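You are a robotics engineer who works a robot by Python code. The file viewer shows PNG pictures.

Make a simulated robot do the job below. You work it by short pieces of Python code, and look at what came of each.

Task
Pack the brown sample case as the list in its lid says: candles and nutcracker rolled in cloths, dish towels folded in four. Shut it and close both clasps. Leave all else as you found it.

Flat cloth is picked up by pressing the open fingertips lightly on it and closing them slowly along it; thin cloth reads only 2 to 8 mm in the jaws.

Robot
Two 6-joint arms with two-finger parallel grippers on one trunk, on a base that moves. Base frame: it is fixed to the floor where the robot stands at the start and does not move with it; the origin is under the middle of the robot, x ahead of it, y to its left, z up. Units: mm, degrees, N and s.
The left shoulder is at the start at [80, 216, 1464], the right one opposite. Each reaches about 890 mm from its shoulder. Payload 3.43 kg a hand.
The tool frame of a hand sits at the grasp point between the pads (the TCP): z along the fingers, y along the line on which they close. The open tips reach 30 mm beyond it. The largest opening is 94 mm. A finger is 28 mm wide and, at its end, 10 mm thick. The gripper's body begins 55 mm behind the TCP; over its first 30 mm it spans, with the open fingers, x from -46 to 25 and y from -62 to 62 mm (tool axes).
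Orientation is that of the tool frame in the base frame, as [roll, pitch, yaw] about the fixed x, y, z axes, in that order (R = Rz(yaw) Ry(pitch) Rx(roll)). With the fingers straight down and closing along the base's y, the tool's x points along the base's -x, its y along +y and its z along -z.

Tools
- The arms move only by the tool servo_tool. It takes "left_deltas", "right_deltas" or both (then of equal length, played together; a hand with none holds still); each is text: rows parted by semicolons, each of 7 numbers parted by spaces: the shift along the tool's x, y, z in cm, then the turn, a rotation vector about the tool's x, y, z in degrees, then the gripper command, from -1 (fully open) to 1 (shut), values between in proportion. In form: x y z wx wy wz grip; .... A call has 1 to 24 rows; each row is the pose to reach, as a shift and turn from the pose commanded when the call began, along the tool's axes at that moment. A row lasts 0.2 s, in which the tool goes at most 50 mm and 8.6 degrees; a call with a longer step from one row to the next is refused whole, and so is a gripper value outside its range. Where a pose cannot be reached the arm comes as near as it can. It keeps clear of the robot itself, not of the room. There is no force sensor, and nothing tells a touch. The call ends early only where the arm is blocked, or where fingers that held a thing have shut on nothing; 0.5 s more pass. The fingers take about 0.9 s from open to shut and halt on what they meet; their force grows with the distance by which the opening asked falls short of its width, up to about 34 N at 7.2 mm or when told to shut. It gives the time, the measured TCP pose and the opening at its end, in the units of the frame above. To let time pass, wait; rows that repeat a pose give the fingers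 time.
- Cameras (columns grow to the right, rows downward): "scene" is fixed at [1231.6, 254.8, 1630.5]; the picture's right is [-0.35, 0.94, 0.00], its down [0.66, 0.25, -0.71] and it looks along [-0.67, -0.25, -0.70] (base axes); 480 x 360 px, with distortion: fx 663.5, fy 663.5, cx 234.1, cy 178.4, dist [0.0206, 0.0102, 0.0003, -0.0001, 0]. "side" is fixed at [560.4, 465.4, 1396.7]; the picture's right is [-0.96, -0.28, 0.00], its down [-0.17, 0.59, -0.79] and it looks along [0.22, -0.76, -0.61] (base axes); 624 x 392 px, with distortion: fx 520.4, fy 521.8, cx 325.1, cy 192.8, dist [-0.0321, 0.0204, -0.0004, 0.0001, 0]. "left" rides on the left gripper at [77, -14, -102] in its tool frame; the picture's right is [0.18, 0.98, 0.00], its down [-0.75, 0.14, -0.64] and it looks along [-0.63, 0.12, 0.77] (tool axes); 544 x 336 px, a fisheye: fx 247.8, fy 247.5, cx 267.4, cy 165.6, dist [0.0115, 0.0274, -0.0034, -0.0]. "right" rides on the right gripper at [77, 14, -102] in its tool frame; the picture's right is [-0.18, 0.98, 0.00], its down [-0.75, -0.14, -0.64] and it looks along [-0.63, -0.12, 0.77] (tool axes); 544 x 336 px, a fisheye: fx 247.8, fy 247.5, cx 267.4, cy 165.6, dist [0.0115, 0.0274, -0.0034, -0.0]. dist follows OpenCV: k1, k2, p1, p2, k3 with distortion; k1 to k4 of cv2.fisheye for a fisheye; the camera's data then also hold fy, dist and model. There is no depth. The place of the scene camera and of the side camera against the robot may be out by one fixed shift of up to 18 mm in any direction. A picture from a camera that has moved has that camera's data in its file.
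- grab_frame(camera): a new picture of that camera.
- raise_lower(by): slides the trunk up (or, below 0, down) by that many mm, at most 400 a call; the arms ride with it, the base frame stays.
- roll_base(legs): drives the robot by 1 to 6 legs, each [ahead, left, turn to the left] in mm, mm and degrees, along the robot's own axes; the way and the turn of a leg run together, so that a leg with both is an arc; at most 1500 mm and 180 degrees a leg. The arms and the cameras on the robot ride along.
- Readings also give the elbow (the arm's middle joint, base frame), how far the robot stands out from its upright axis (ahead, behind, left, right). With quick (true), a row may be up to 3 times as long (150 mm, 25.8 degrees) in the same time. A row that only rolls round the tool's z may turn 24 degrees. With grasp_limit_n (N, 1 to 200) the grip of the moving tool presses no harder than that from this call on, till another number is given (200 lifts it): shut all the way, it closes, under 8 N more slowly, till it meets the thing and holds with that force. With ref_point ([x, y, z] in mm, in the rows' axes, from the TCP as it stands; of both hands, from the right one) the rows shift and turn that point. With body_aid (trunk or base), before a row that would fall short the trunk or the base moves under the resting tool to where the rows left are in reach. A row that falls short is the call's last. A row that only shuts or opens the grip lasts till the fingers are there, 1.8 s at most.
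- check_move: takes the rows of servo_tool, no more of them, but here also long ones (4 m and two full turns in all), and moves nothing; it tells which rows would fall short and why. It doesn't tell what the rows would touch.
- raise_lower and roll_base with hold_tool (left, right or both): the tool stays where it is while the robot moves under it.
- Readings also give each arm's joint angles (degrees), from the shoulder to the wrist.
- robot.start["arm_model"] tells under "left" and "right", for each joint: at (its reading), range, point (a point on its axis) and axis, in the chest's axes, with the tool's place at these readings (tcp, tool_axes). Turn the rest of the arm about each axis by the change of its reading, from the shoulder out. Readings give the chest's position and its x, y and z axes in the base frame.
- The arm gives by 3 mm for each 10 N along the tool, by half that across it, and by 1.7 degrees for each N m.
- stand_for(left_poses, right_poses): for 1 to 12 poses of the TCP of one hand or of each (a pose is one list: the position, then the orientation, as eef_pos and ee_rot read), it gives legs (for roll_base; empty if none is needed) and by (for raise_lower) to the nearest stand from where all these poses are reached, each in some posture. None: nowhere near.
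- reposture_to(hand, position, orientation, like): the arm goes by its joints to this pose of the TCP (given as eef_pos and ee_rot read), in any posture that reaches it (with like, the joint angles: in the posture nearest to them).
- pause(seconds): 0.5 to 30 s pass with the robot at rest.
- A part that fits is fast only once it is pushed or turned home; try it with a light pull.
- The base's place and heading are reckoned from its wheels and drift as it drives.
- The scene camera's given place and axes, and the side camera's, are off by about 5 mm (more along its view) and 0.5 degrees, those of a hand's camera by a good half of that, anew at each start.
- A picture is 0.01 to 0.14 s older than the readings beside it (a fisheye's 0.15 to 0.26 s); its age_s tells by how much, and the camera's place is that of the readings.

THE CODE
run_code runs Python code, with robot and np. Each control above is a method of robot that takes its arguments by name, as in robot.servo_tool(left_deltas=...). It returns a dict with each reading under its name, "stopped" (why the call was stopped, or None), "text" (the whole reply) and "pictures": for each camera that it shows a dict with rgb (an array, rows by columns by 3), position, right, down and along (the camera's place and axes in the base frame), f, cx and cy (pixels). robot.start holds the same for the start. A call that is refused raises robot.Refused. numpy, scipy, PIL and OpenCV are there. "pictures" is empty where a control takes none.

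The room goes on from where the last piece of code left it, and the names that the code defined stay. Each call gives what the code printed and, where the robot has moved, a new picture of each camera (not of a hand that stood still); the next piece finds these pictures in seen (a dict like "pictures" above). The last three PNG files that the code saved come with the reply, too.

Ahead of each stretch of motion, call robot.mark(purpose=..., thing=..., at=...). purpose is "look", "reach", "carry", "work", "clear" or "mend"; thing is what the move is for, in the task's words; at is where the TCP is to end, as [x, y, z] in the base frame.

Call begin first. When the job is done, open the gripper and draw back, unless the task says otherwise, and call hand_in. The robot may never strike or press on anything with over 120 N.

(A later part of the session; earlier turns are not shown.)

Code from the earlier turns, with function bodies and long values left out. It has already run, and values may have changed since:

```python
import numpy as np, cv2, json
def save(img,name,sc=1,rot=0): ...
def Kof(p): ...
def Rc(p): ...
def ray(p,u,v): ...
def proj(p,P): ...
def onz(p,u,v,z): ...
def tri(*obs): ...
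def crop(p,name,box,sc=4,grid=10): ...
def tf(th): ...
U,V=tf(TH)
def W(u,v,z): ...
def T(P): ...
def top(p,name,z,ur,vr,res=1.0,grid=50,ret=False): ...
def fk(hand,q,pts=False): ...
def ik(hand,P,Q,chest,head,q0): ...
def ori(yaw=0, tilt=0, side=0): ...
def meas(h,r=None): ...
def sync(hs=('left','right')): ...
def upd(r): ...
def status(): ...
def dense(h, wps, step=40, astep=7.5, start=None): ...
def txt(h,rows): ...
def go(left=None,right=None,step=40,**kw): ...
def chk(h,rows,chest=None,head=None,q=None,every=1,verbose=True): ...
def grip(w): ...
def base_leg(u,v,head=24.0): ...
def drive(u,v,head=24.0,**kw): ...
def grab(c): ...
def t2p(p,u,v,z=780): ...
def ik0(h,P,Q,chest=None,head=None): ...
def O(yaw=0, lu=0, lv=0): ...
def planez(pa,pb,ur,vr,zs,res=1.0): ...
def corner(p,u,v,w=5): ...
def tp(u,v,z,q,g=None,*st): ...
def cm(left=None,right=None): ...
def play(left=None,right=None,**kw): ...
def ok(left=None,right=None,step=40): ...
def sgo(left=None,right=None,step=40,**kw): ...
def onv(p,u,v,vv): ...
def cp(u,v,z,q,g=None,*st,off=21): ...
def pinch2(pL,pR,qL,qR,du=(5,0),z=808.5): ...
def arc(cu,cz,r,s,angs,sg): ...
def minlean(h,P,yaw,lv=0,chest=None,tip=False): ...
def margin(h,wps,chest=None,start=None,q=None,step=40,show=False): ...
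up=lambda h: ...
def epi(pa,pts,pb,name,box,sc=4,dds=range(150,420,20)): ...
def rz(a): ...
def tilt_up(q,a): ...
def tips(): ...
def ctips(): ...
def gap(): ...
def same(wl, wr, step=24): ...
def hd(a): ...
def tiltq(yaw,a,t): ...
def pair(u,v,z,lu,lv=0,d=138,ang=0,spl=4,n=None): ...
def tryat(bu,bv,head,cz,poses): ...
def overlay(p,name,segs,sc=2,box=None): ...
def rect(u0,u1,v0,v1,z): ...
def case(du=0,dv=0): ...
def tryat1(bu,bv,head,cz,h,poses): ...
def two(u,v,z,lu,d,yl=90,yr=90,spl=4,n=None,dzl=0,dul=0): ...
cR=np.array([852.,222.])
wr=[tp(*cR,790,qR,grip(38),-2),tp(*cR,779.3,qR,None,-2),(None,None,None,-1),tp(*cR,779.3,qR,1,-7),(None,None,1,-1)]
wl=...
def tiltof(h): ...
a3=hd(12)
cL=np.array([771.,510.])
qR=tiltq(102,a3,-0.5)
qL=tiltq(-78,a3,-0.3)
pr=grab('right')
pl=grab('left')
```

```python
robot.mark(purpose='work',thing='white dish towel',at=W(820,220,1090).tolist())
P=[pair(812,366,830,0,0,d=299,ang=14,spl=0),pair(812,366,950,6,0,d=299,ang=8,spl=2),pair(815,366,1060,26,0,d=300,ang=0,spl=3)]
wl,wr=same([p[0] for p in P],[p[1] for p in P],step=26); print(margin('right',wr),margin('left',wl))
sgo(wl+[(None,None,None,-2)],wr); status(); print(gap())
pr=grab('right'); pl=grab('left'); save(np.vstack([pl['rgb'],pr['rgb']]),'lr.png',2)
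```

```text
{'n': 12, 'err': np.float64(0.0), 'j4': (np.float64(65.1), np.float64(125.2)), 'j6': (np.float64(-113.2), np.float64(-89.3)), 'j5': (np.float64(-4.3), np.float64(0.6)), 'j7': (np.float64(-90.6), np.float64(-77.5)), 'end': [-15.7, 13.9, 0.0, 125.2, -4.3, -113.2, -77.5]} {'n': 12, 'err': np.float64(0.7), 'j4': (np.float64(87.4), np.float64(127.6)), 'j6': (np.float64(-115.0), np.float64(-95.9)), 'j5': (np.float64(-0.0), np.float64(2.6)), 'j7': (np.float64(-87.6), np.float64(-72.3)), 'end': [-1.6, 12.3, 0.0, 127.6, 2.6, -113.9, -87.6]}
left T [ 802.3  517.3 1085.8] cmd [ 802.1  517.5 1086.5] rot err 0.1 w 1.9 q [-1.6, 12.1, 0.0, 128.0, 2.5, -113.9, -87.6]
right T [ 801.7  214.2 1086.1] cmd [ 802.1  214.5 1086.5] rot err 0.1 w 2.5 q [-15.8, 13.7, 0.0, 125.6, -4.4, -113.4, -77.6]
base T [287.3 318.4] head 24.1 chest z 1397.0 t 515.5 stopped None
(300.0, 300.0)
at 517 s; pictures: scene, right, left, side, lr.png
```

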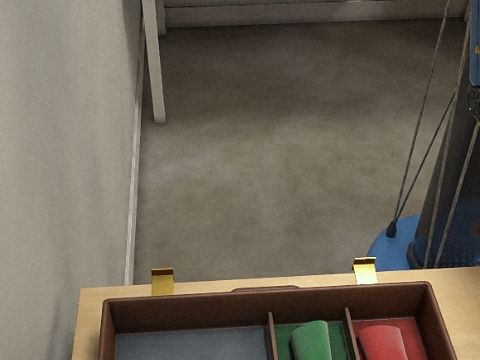

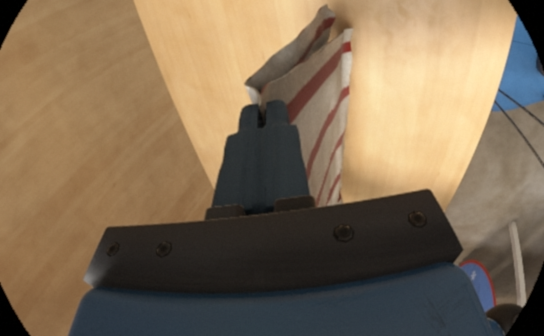

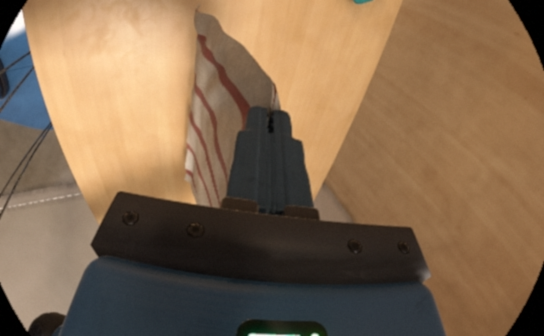

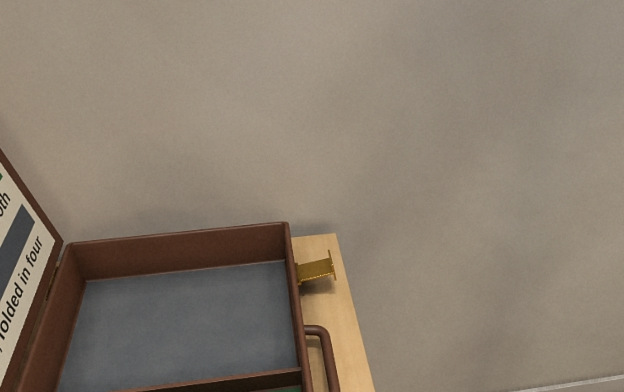

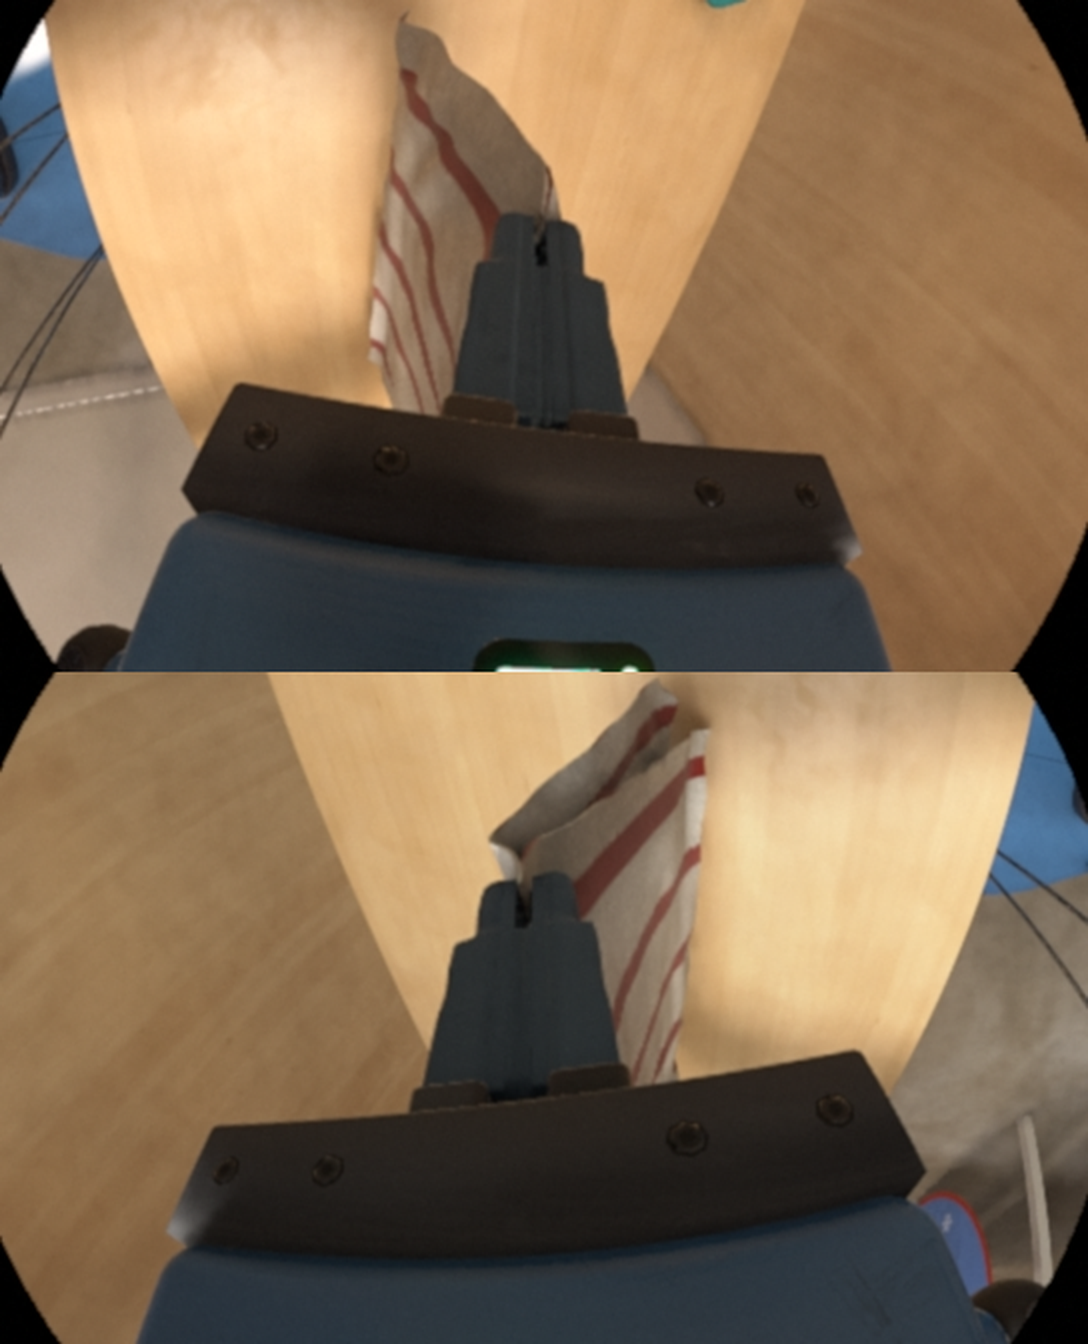

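```python
robot.mark(purpose='work',thing='white dish towel',at=W(770,190,825).tolist())
drive(80,400); print(tips())
l,r=pair(556,340,1055,36,0,d=300,spl=3)
wl,wr=same([l],[r],step=26); print(margin('right',wr),margin('left',wl))
sgo(wl,wr)
upd(robot.raise_lower(by=-105)); sync(); status()
pr=grab('right'); pl=grab('left'); save(np.vstack([pl['rgb'],pr['rgb']]),'lr.png',2)
```

```text
[array([ 610.5747772 ,  595.90810359, 1059.36026213]), array([ 608.33925864,  296.29544421, 1060.13545799])]
{'n': 5, 'err': np.float64(0.0), 'j4': (np.float64(129.7), np.float64(141.4)), 'j6': (np.float64(-111.8), np.float64(-102.1)), 'j5': (np.float64(-3.5), np.float64(4.5)), 'j7': (np.float64(-91.0), np.float64(-79.8)), 'end': [2.6, -3.4, 0.0, 141.4, 4.5, -102.1, -91.0]} {'n': 5, 'err': np.float64(0.0), 'j4': (np.float64(130.4), np.float64(137.0)), 'j6': (np.float64(-111.6), np.float64(-102.8)), 'j5': (np.float64(-11.6), np.float64(0.4)), 'j7': (np.float64(-85.0), np.float64(-72.6)), 'end': [-24.7, 0.6, 0.0, 137.0, -11.6, -102.8, -72.6]}
left T [538.3 490.1 974.3] cmd [538.3 490.1 974.3] rot err 0.0 w 1.9 q [-24.7, 0.4, 0.0, 137.5, -11.7, -103.3, -72.3]
right T [538.6 188.  974.6] cmd [538.6 188.  974.6] rot err 0.0 w 2.5 q [2.0, -3.5, 0.0, 141.6, 4.3, -102.1, -90.7]
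base T [ 82.3 401.7] head 24.2 chest z 1292.0 t 525.0 stopped None
at 526 s; pictures: scene, right, left, side, lr.png
```

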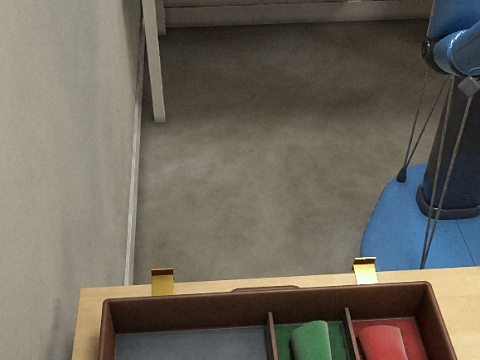

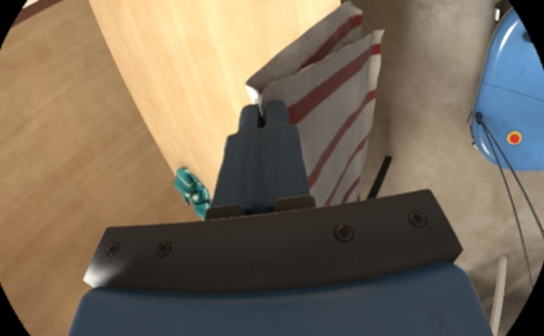

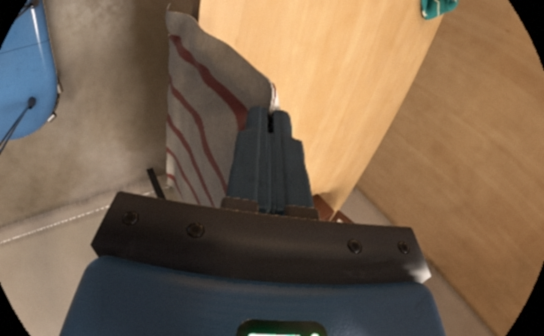

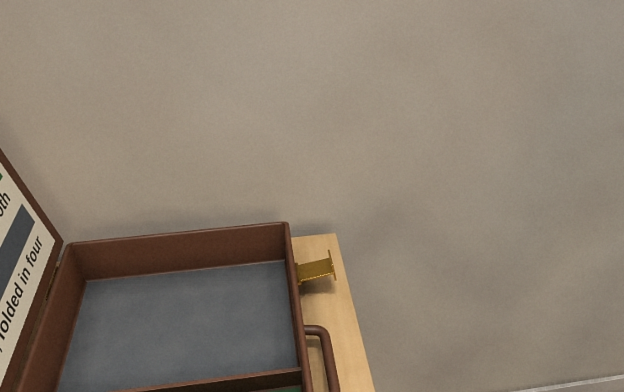

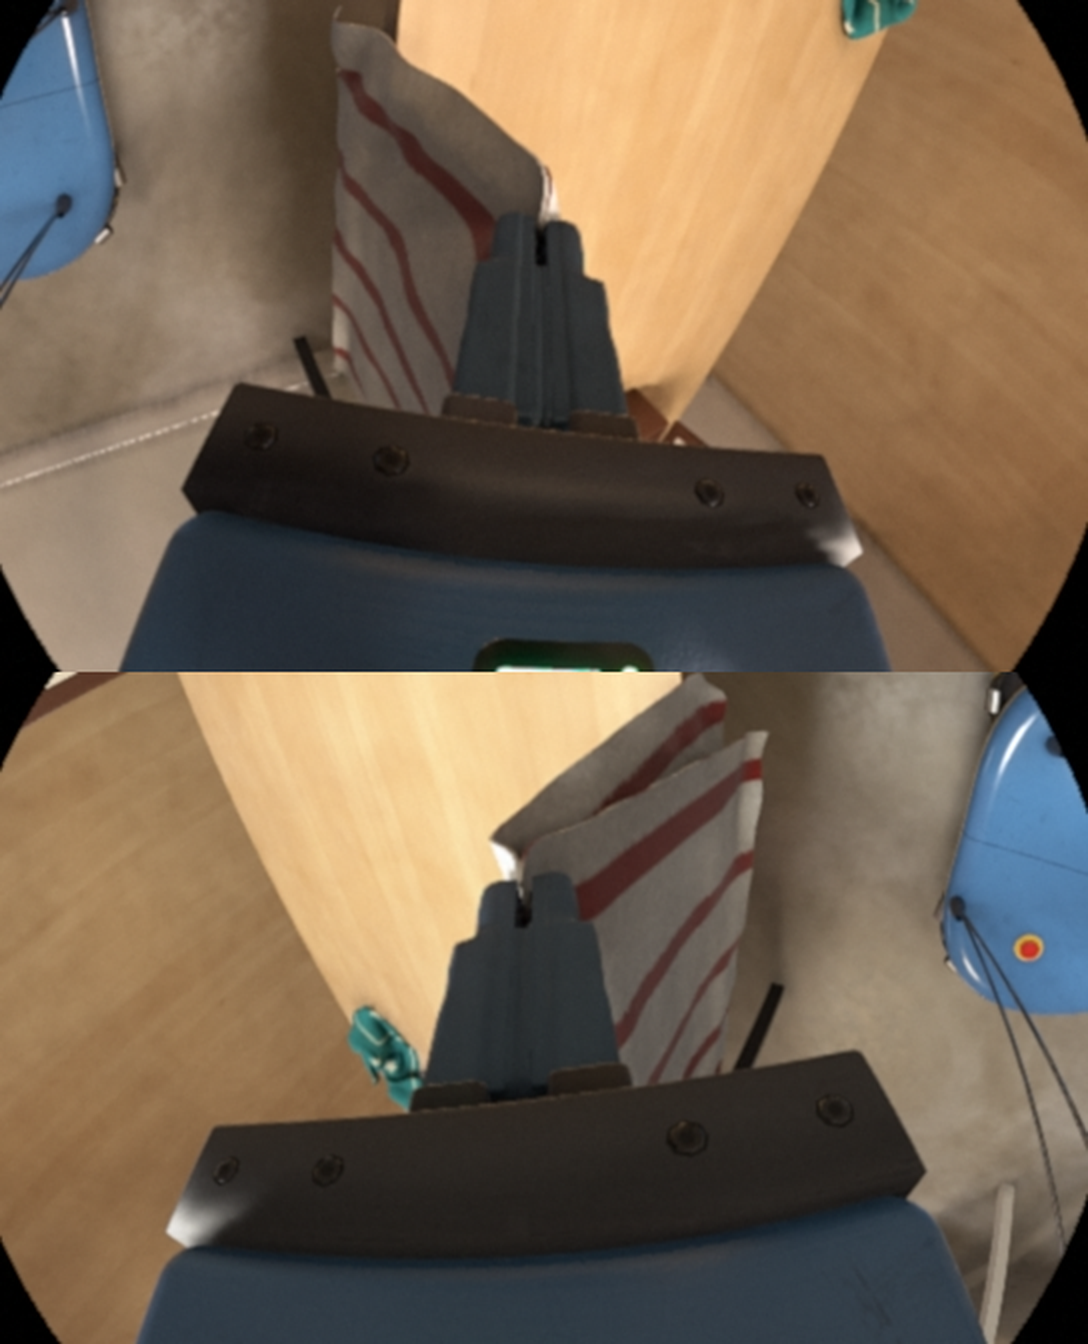

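```python
P=[pair(640,340,918,28,0,d=300,spl=3),pair(710,340,858,16,0,d=300,spl=3),pair(755,340,803,8,0,d=300,spl=3)]
wl,wr=same([p[0] for p in P],[p[1] for p in P],step=20); print(margin('right',wr),margin('left',wl))
sgo(wl+[(None,None,None,-2)],wr); status(); print(gap())
pr=grab('right'); pl=grab('left'); save(np.vstack([pl['rgb'],pr['rgb']]),'lr.png',2)
top(pl,'lt.png',782,(480,820),(130,560),res=0.5); top(pr,'rt.png',782,(480,820),(130,560),res=0.5)
```

```text
{'n': 14, 'err': np.float64(0.0), 'j4': (np.float64(64.7), np.float64(137.9)), 'j6': (np.float64(-103.5), np.float64(-91.9)), 'j5': (np.float64(3.1), np.float64(4.2)), 'j7': (np.float64(-90.9), np.float64(-90.4)), 'end': [1.2, 35.1, 0.0, 64.7, 3.1, -91.9, -90.9]} {'n': 14, 'err': np.float64(0.0), 'j4': (np.float64(59.8), np.float64(133.5)), 'j6': (np.float64(-103.3), np.float64(-89.3)), 'j5': (np.float64(-10.1), np.float64(1.3)), 'j7': (np.float64(-78.4), np.float64(-73.2)), 'end': [-12.0, 37.9, 0.0, 59.8, 1.3, -89.3, -78.4]}
left T [751.3 491.6 833.1] cmd [750.9 491.5 832.2] rot err 0.3 w 1.8 q [-11.7, 37.5, 0.0, 60.7, 1.0, -89.6, -78.3]
right T [750.7 188.5 830.6] cmd [750.9 188.5 832.2] rot err 0.3 w 2.5 q [0.8, 35.3, 0.0, 64.2, 3.0, -91.6, -91.1]
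base T [ 82.3 401.7] head 24.2 chest z 1292.0 t 529.6 stopped None
(300.3, 300.0)
at 530 s; pictures: scene, right, left, side, lr.png, lt.png, rt.png
```

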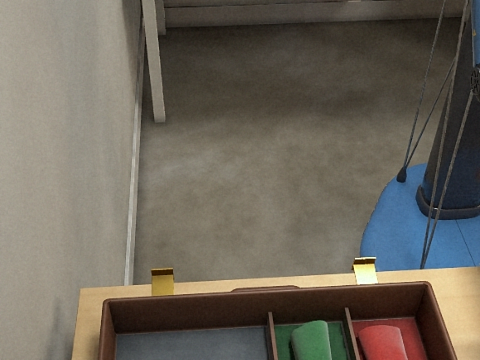

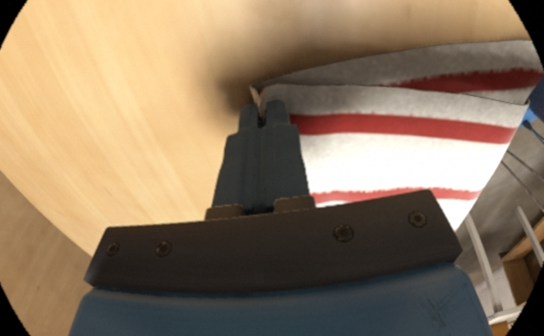

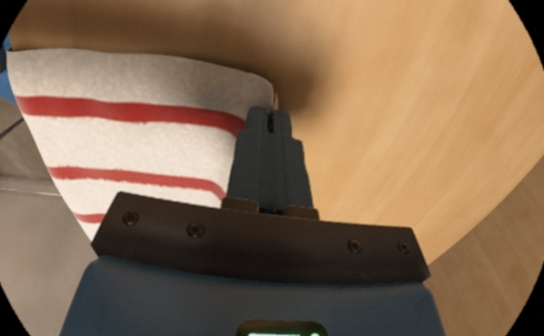

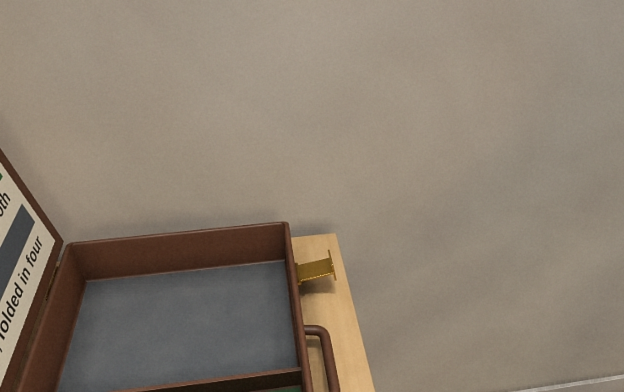

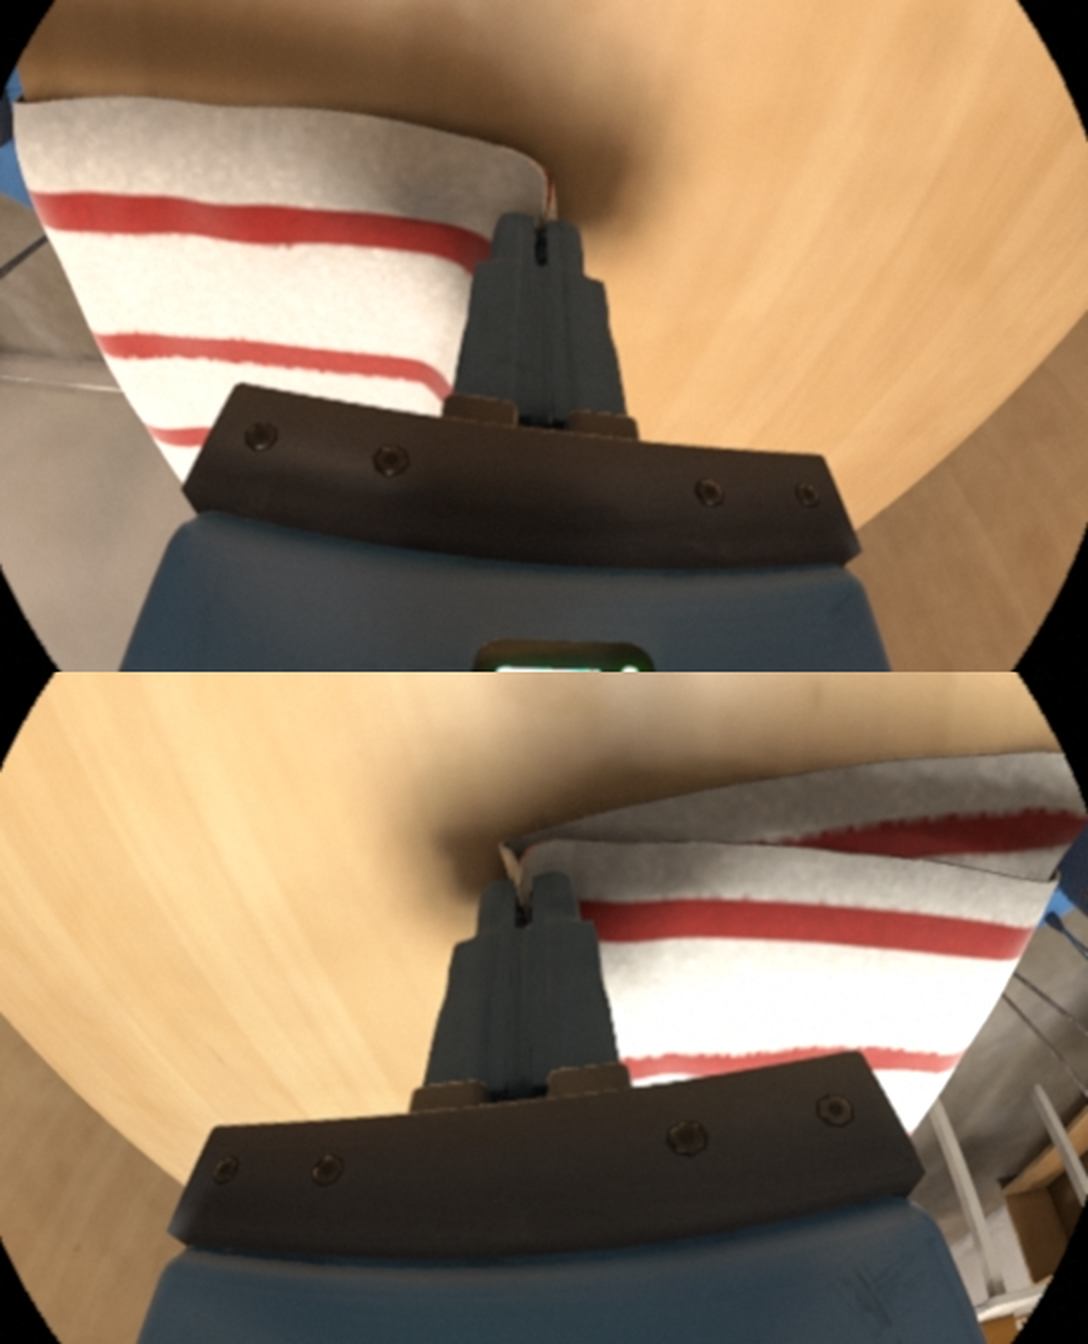

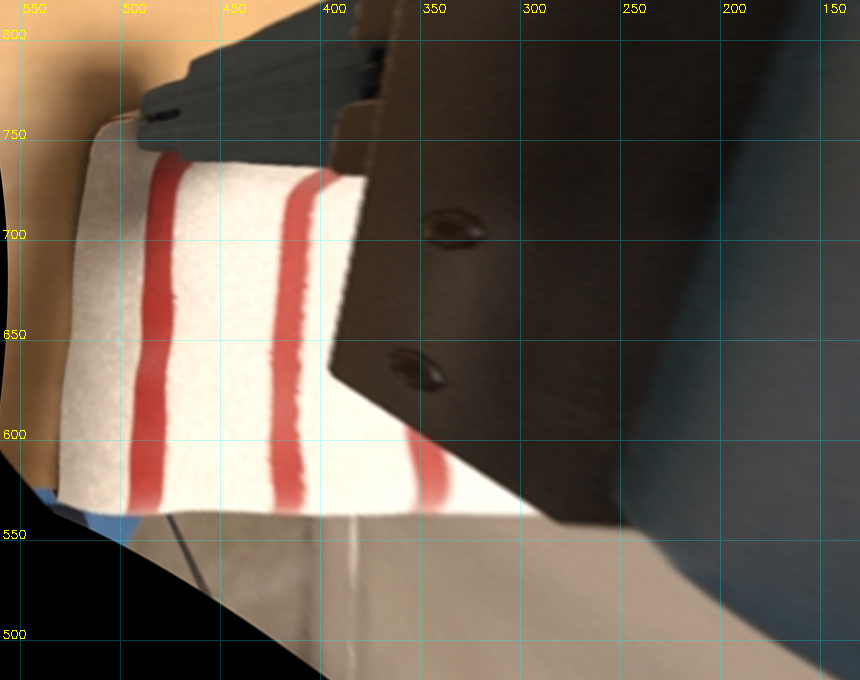

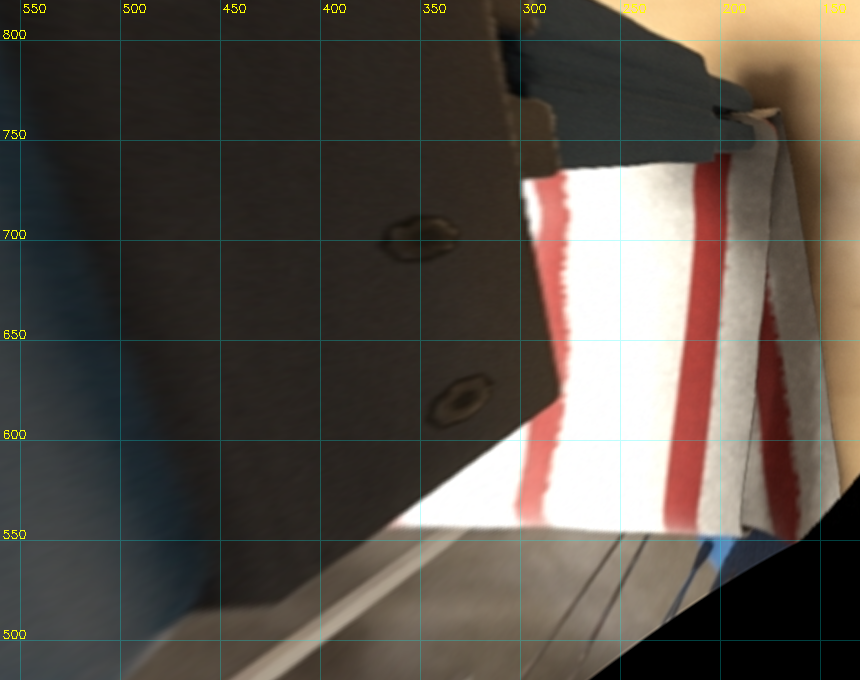

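```python
robot.mark(purpose='mend',thing='white dish towel',at=W(650,190,826).tolist())
P=[pair(800,340,900,18,0,d=300,spl=3),pair(870,340,1030,34,0,d=300,spl=3),pair(915,340,1060,40,0,d=300,spl=3),pair(905,340,1030,38,0,d=300,spl=3),pair(860,340,1000,32,0,d=300,spl=3),pair(760,340,905,18,0,d=300,spl=3),pair(645,340,798,0,0,d=300,spl=3)]
wl,wr=same([p[0] for p in P],[p[1] for p in P],step=30); print(margin('right',wr),margin('left',wl))
sgo(wl+[(None,None,None,-2)],wr); status(); print(gap())
pr=grab('right'); pl=grab('left'); save(np.vstack([pl['rgb'],pr['rgb']]),'lr.png',2)
top(pl,'lt.png',783,(600,960),(130,580),res=0.5); top(pr,'rt.png',783,(600,960),(110,560),res=0.5)
```

```text
{'n': 25, 'err': np.float64(0.0), 'j4': (np.float64(67.7), np.float64(87.4)), 'j6': (np.float64(-108.2), np.float64(-81.8)), 'j5': (np.float64(3.2), np.float64(3.6)), 'j7': (np.float64(-91.3), np.float64(-90.2)), 'end': [1.4, 21.5, 0.0, 86.6, 3.2, -108.2, -90.2]} {'n': 25, 'err': np.float64(0.0), 'j4': (np.float64(63.0), np.float64(83.5)), 'j6': (np.float64(-106.0), np.float64(-79.5)), 'j5': (np.float64(-4.1), np.float64(3.0)), 'j7': (np.float64(-80.9), np.float64(-75.6)), 'end': [-13.8, 24.0, 0.0, 82.7, 3.0, -106.0, -75.6]}
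left T [646.1 492.7 828. ] cmd [645.  491.5 827.5] rot err 0.2 w 1.9 q [-13.3, 23.8, 0.0, 83.3, 3.0, -106.2, -75.9]
right T [645.5 188.5 825.7] cmd [645.  188.5 827.5] rot err 0.5 w 2.5 q [0.9, 21.8, 0.0, 85.9, 3.0, -108.1, -90.4]
base T [ 82.3 401.7] head 24.2 chest z 1292.0 t 536.7 stopped None
(301.2, 300.0)
at 537 s; pictures: scene, right, left, side, lr.png, lt.png, rt.png
```

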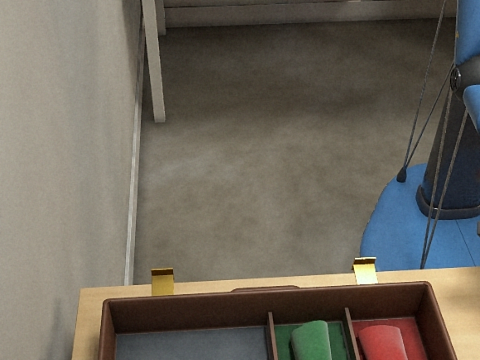

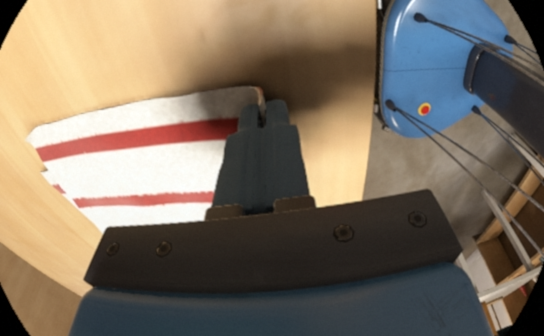

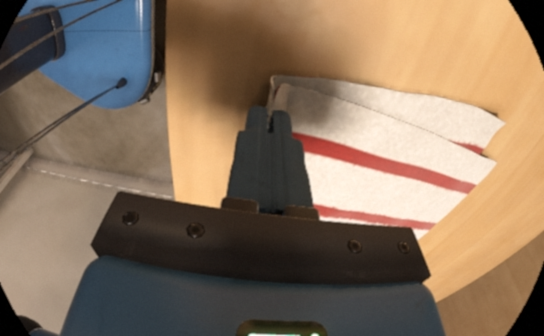

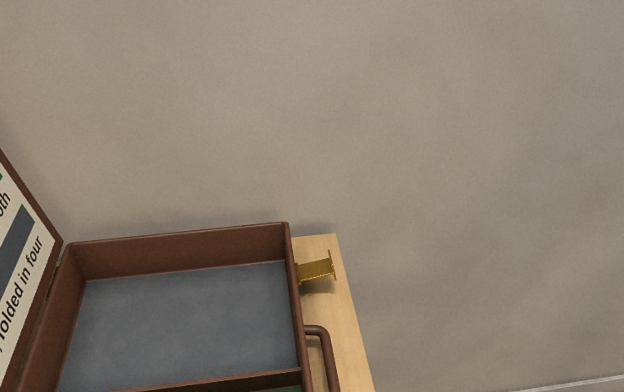

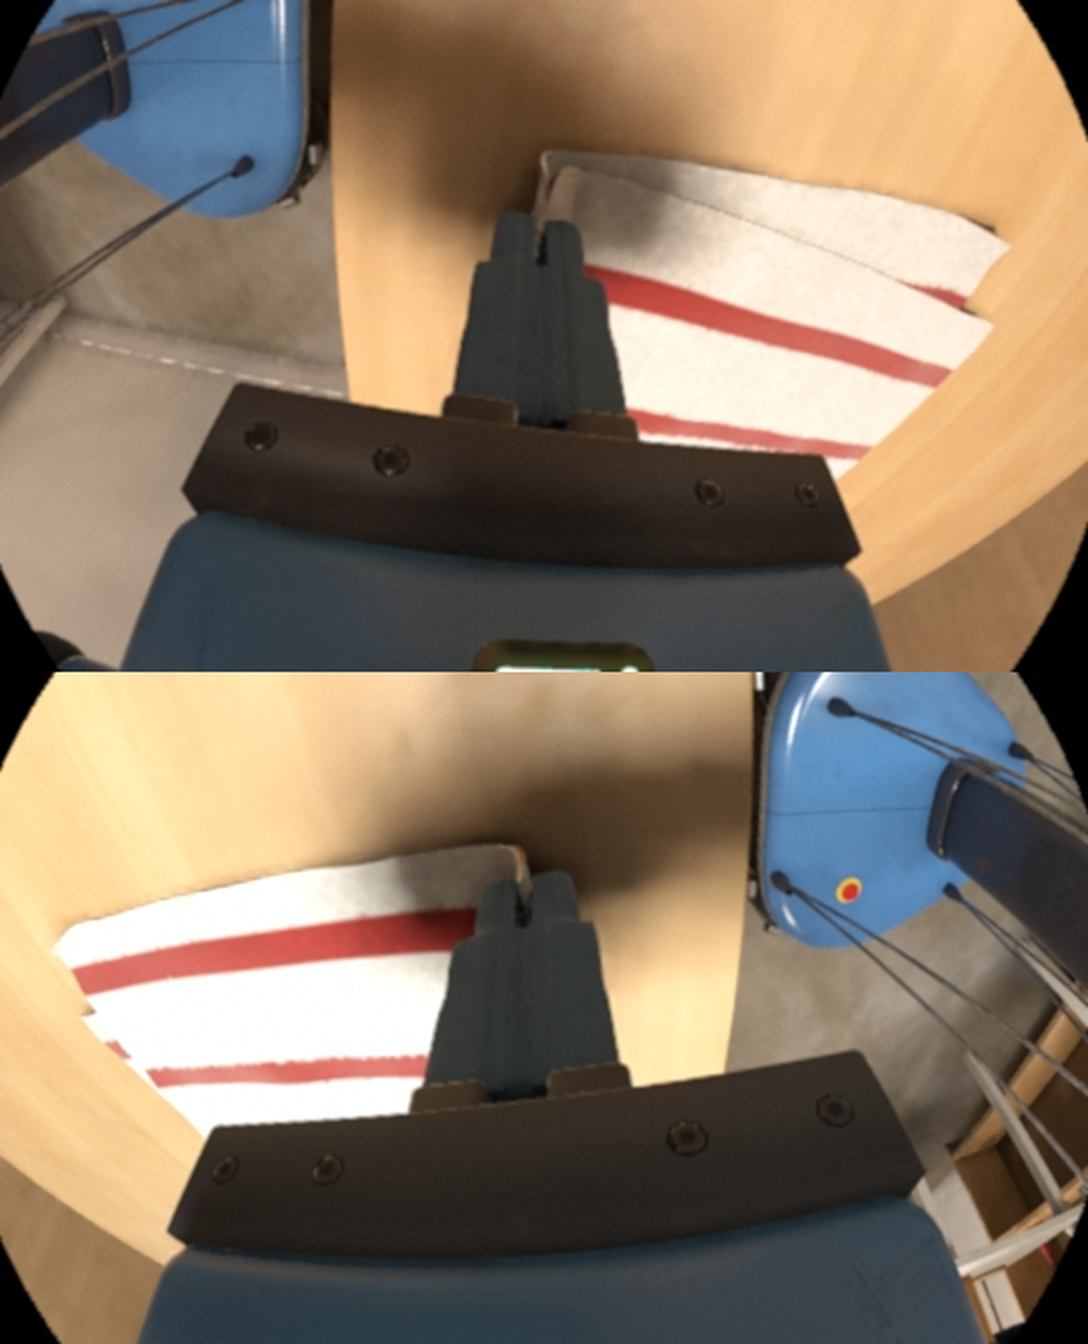

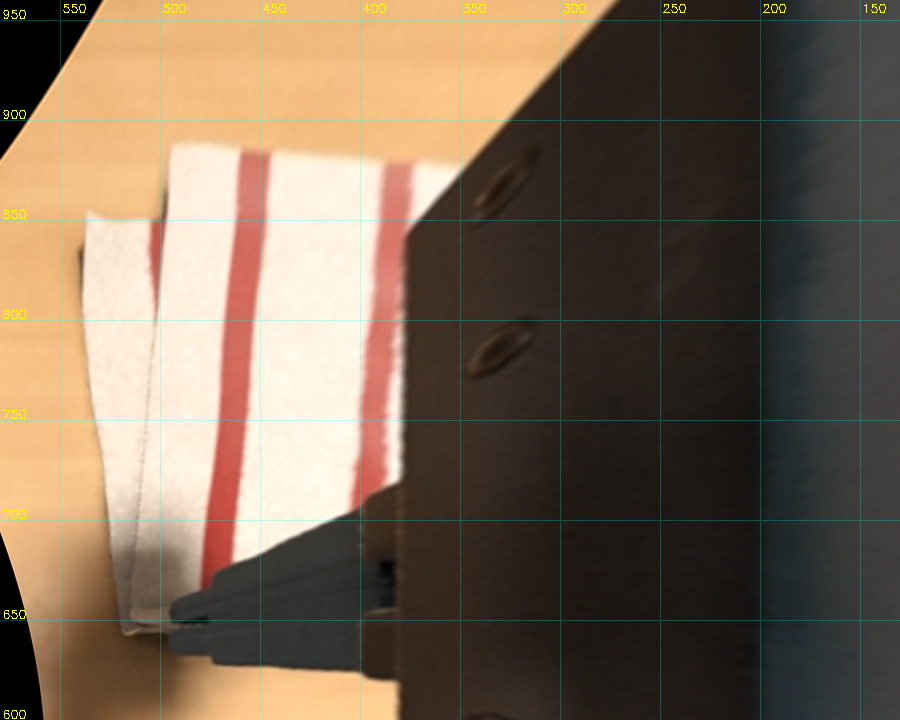

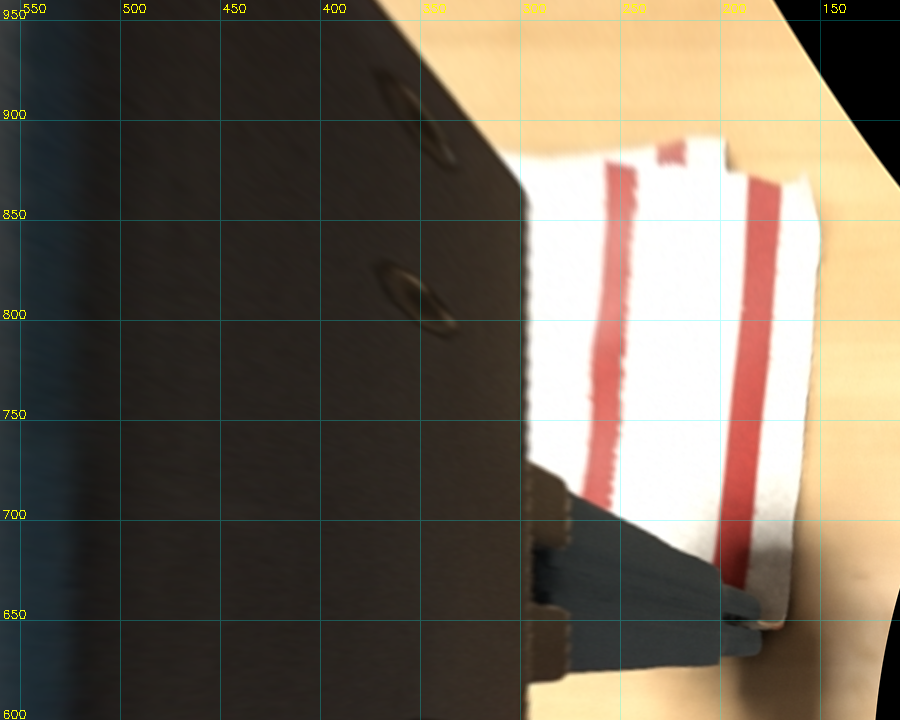

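```python
robot.mark(purpose='mend',thing='white dish towel',at=W(655,492,840).tolist())
qL=O(-90,0,0)
wl=[tp(640,491,788,qL,1,-1),tp(640,491,788,qL,grip(14),-1),tp(632,491,790,qL,grip(40),-3),tp(634,491,815,qL,None,-2),tp(654,491,812,qL,grip(31),-2),(None,None,None,-1)]
wr=[tp(642,190,790,O(90,0,2),1,-2)]
sgo(wl,wr); status()
pl=grab('left'); top(pl,'lt.png',785,(590,910),(440,560),res=0.33,grid=20); crop(pl,'lc.png',(170,40,380,200),sc=5)
```

```text
left T [654.9 492.5 841.6] cmd [654.  491.  841.5] rot err 0.2 w 31.2 q [-14.2, 26.0, 0.0, 82.3, 0.1, -108.0, -75.7]
right T [642.5 189.2 818. ] cmd [642.  189.  819.5] rot err 0.4 w 2.5 q [0.5, 21.1, 0.0, 85.6, 2.2, -106.9, -90.3]
base T [ 82.3 401.7] head 24.2 chest z 1292.0 t 538.9 stopped None
at 539 s; pictures: scene, right, left, side, lt.png, lc.png
```

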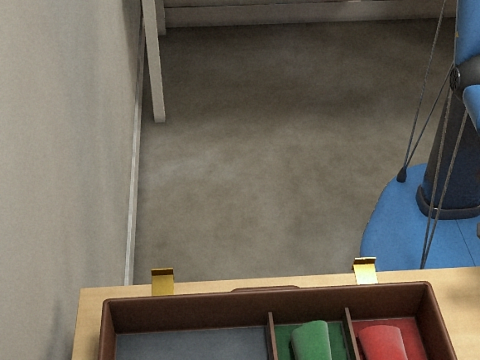

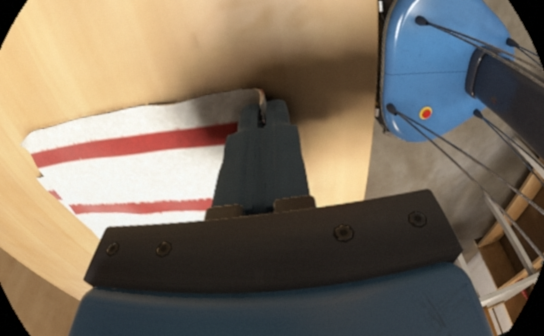

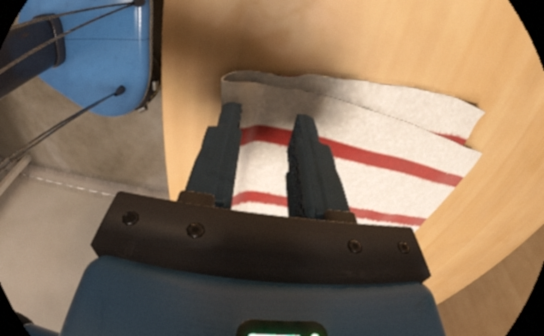

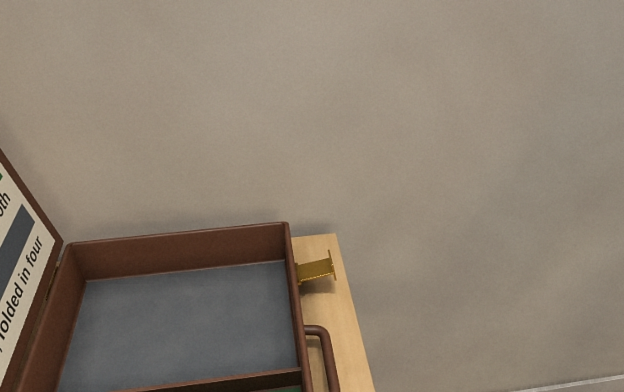

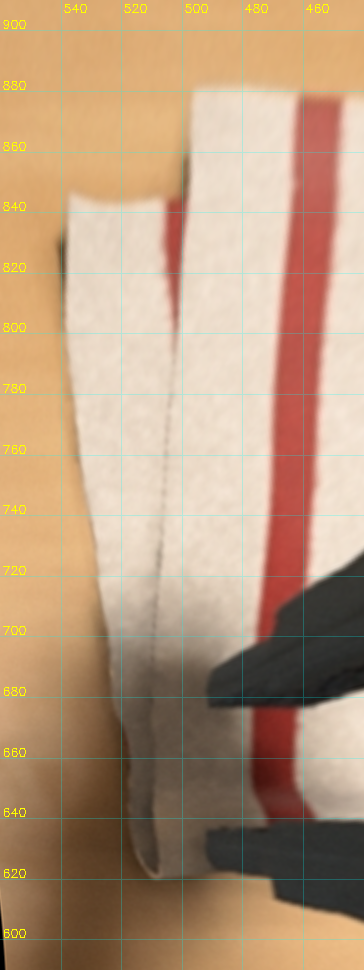

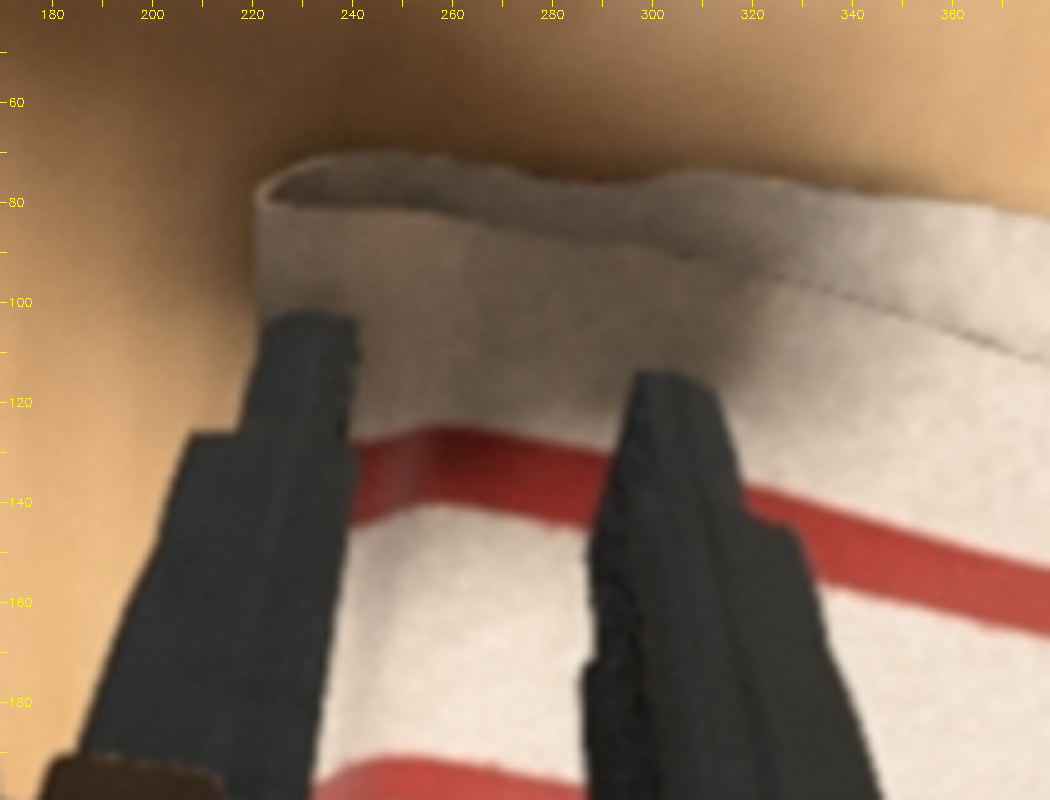

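```python
robot.mark(purpose='reach',thing='white dish towel',at=W(635,490,810).tolist())
qL=O(-90,-0.6,0)
wl=[tp(648,489,792,qL,grip(31),-2),tp(648,489,779.8,qL,None,-2),(None,None,None,-1),tp(647,489,779.6,qL,grip(26),-1),tp(634,489,779.4,qL,1,-6),(None,None,1,-2)]
sgo(wl,None,grasp_limit_n=200); status()
pl=grab('left'); top(pl,'lt.png',783,(590,910),(440,560),res=0.33,grid=20); crop(pl,'lc.png',(170,40,380,200),sc=5)
```

```text
left T [636.3 489.8 812.8] cmd [634.3 489.  808.9] rot err 0.4 w 0.0 q [-15.1, 22.6, 0.0, 82.3, 0.0, -105.1, -74.9]
right T [642.3 189.  818.1] cmd [642.  189.  819.5] rot err 0.4 w 2.5 q [0.5, 21.1, 0.0, 85.6, 2.2, -106.9, -90.3]
base T [ 82.3 401.7] head 24.2 chest z 1292.0 t 541.7 stopped None
at 542 s; pictures: scene, left, side, lt.png, lc.png
```

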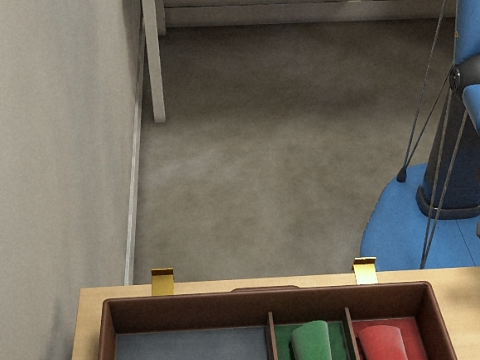

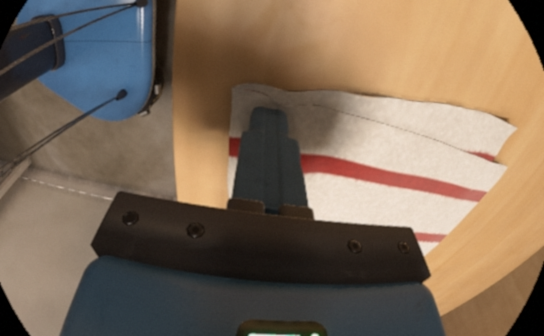

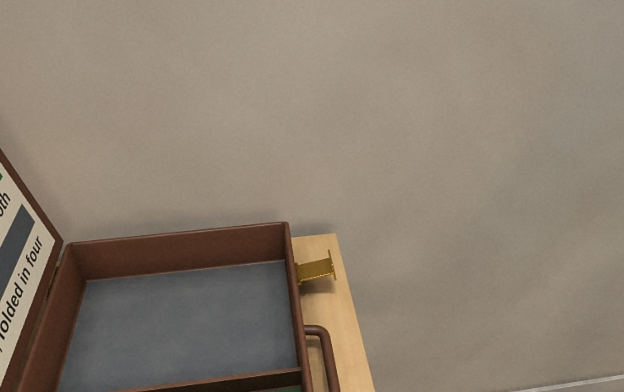

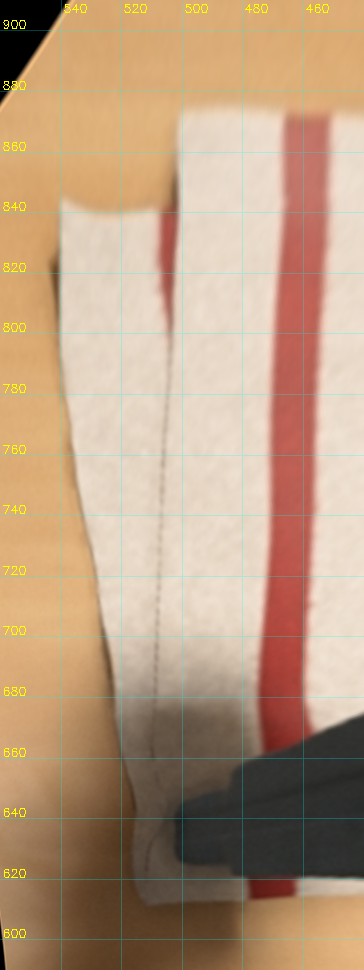

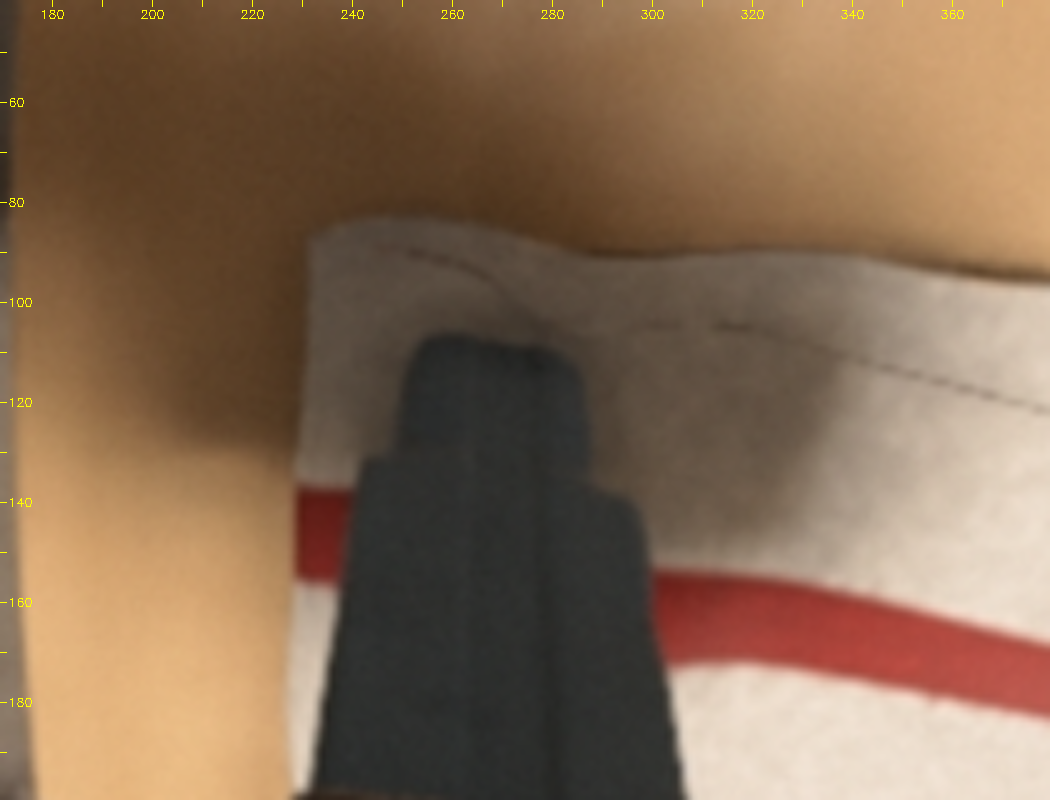

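```python
robot.mark(purpose='mend',thing='white dish towel',at=W(614,490,810).tolist())
qL=O(-90,0,0)
wl=[tp(636,489,803,qL,1,-2),tp(638,489,806,qL,grip(56),-4),(None,None,None,-1),tp(638,489,790,qL,None,-1),tp(638,489,780.3,qL,None,-2),(None,None,None,-1),tp(637,489,780.2,qL,grip(50),-1),tp(612,489,780,qL,1,-8),(None,None,1,-2)]
sgo(wl,None,grasp_limit_n=200); status()
pl=grab('left'); top(pl,'lt.png',783,(590,910),(440,560),res=0.33,grid=20); crop(pl,'lc.png',(170,40,380,200),sc=5)
```

```text
left T [614.3 489.9 813. ] cmd [612.  489.  809.5] rot err 0.4 w 4.8 q [-15.9, 18.8, 0.0, 88.1, -0.2, -106.5, -74.1]
right T [642.2 189.3 818.2] cmd [642.  189.  819.5] rot err 0.4 w 2.5 q [0.5, 21.1, 0.0, 85.6, 2.3, -106.9, -90.3]
base T [ 82.3 401.7] head 24.2 chest z 1292.0 t 547.5 stopped None
at 548 s; pictures: scene, left, side, lt.png, lc.png
```

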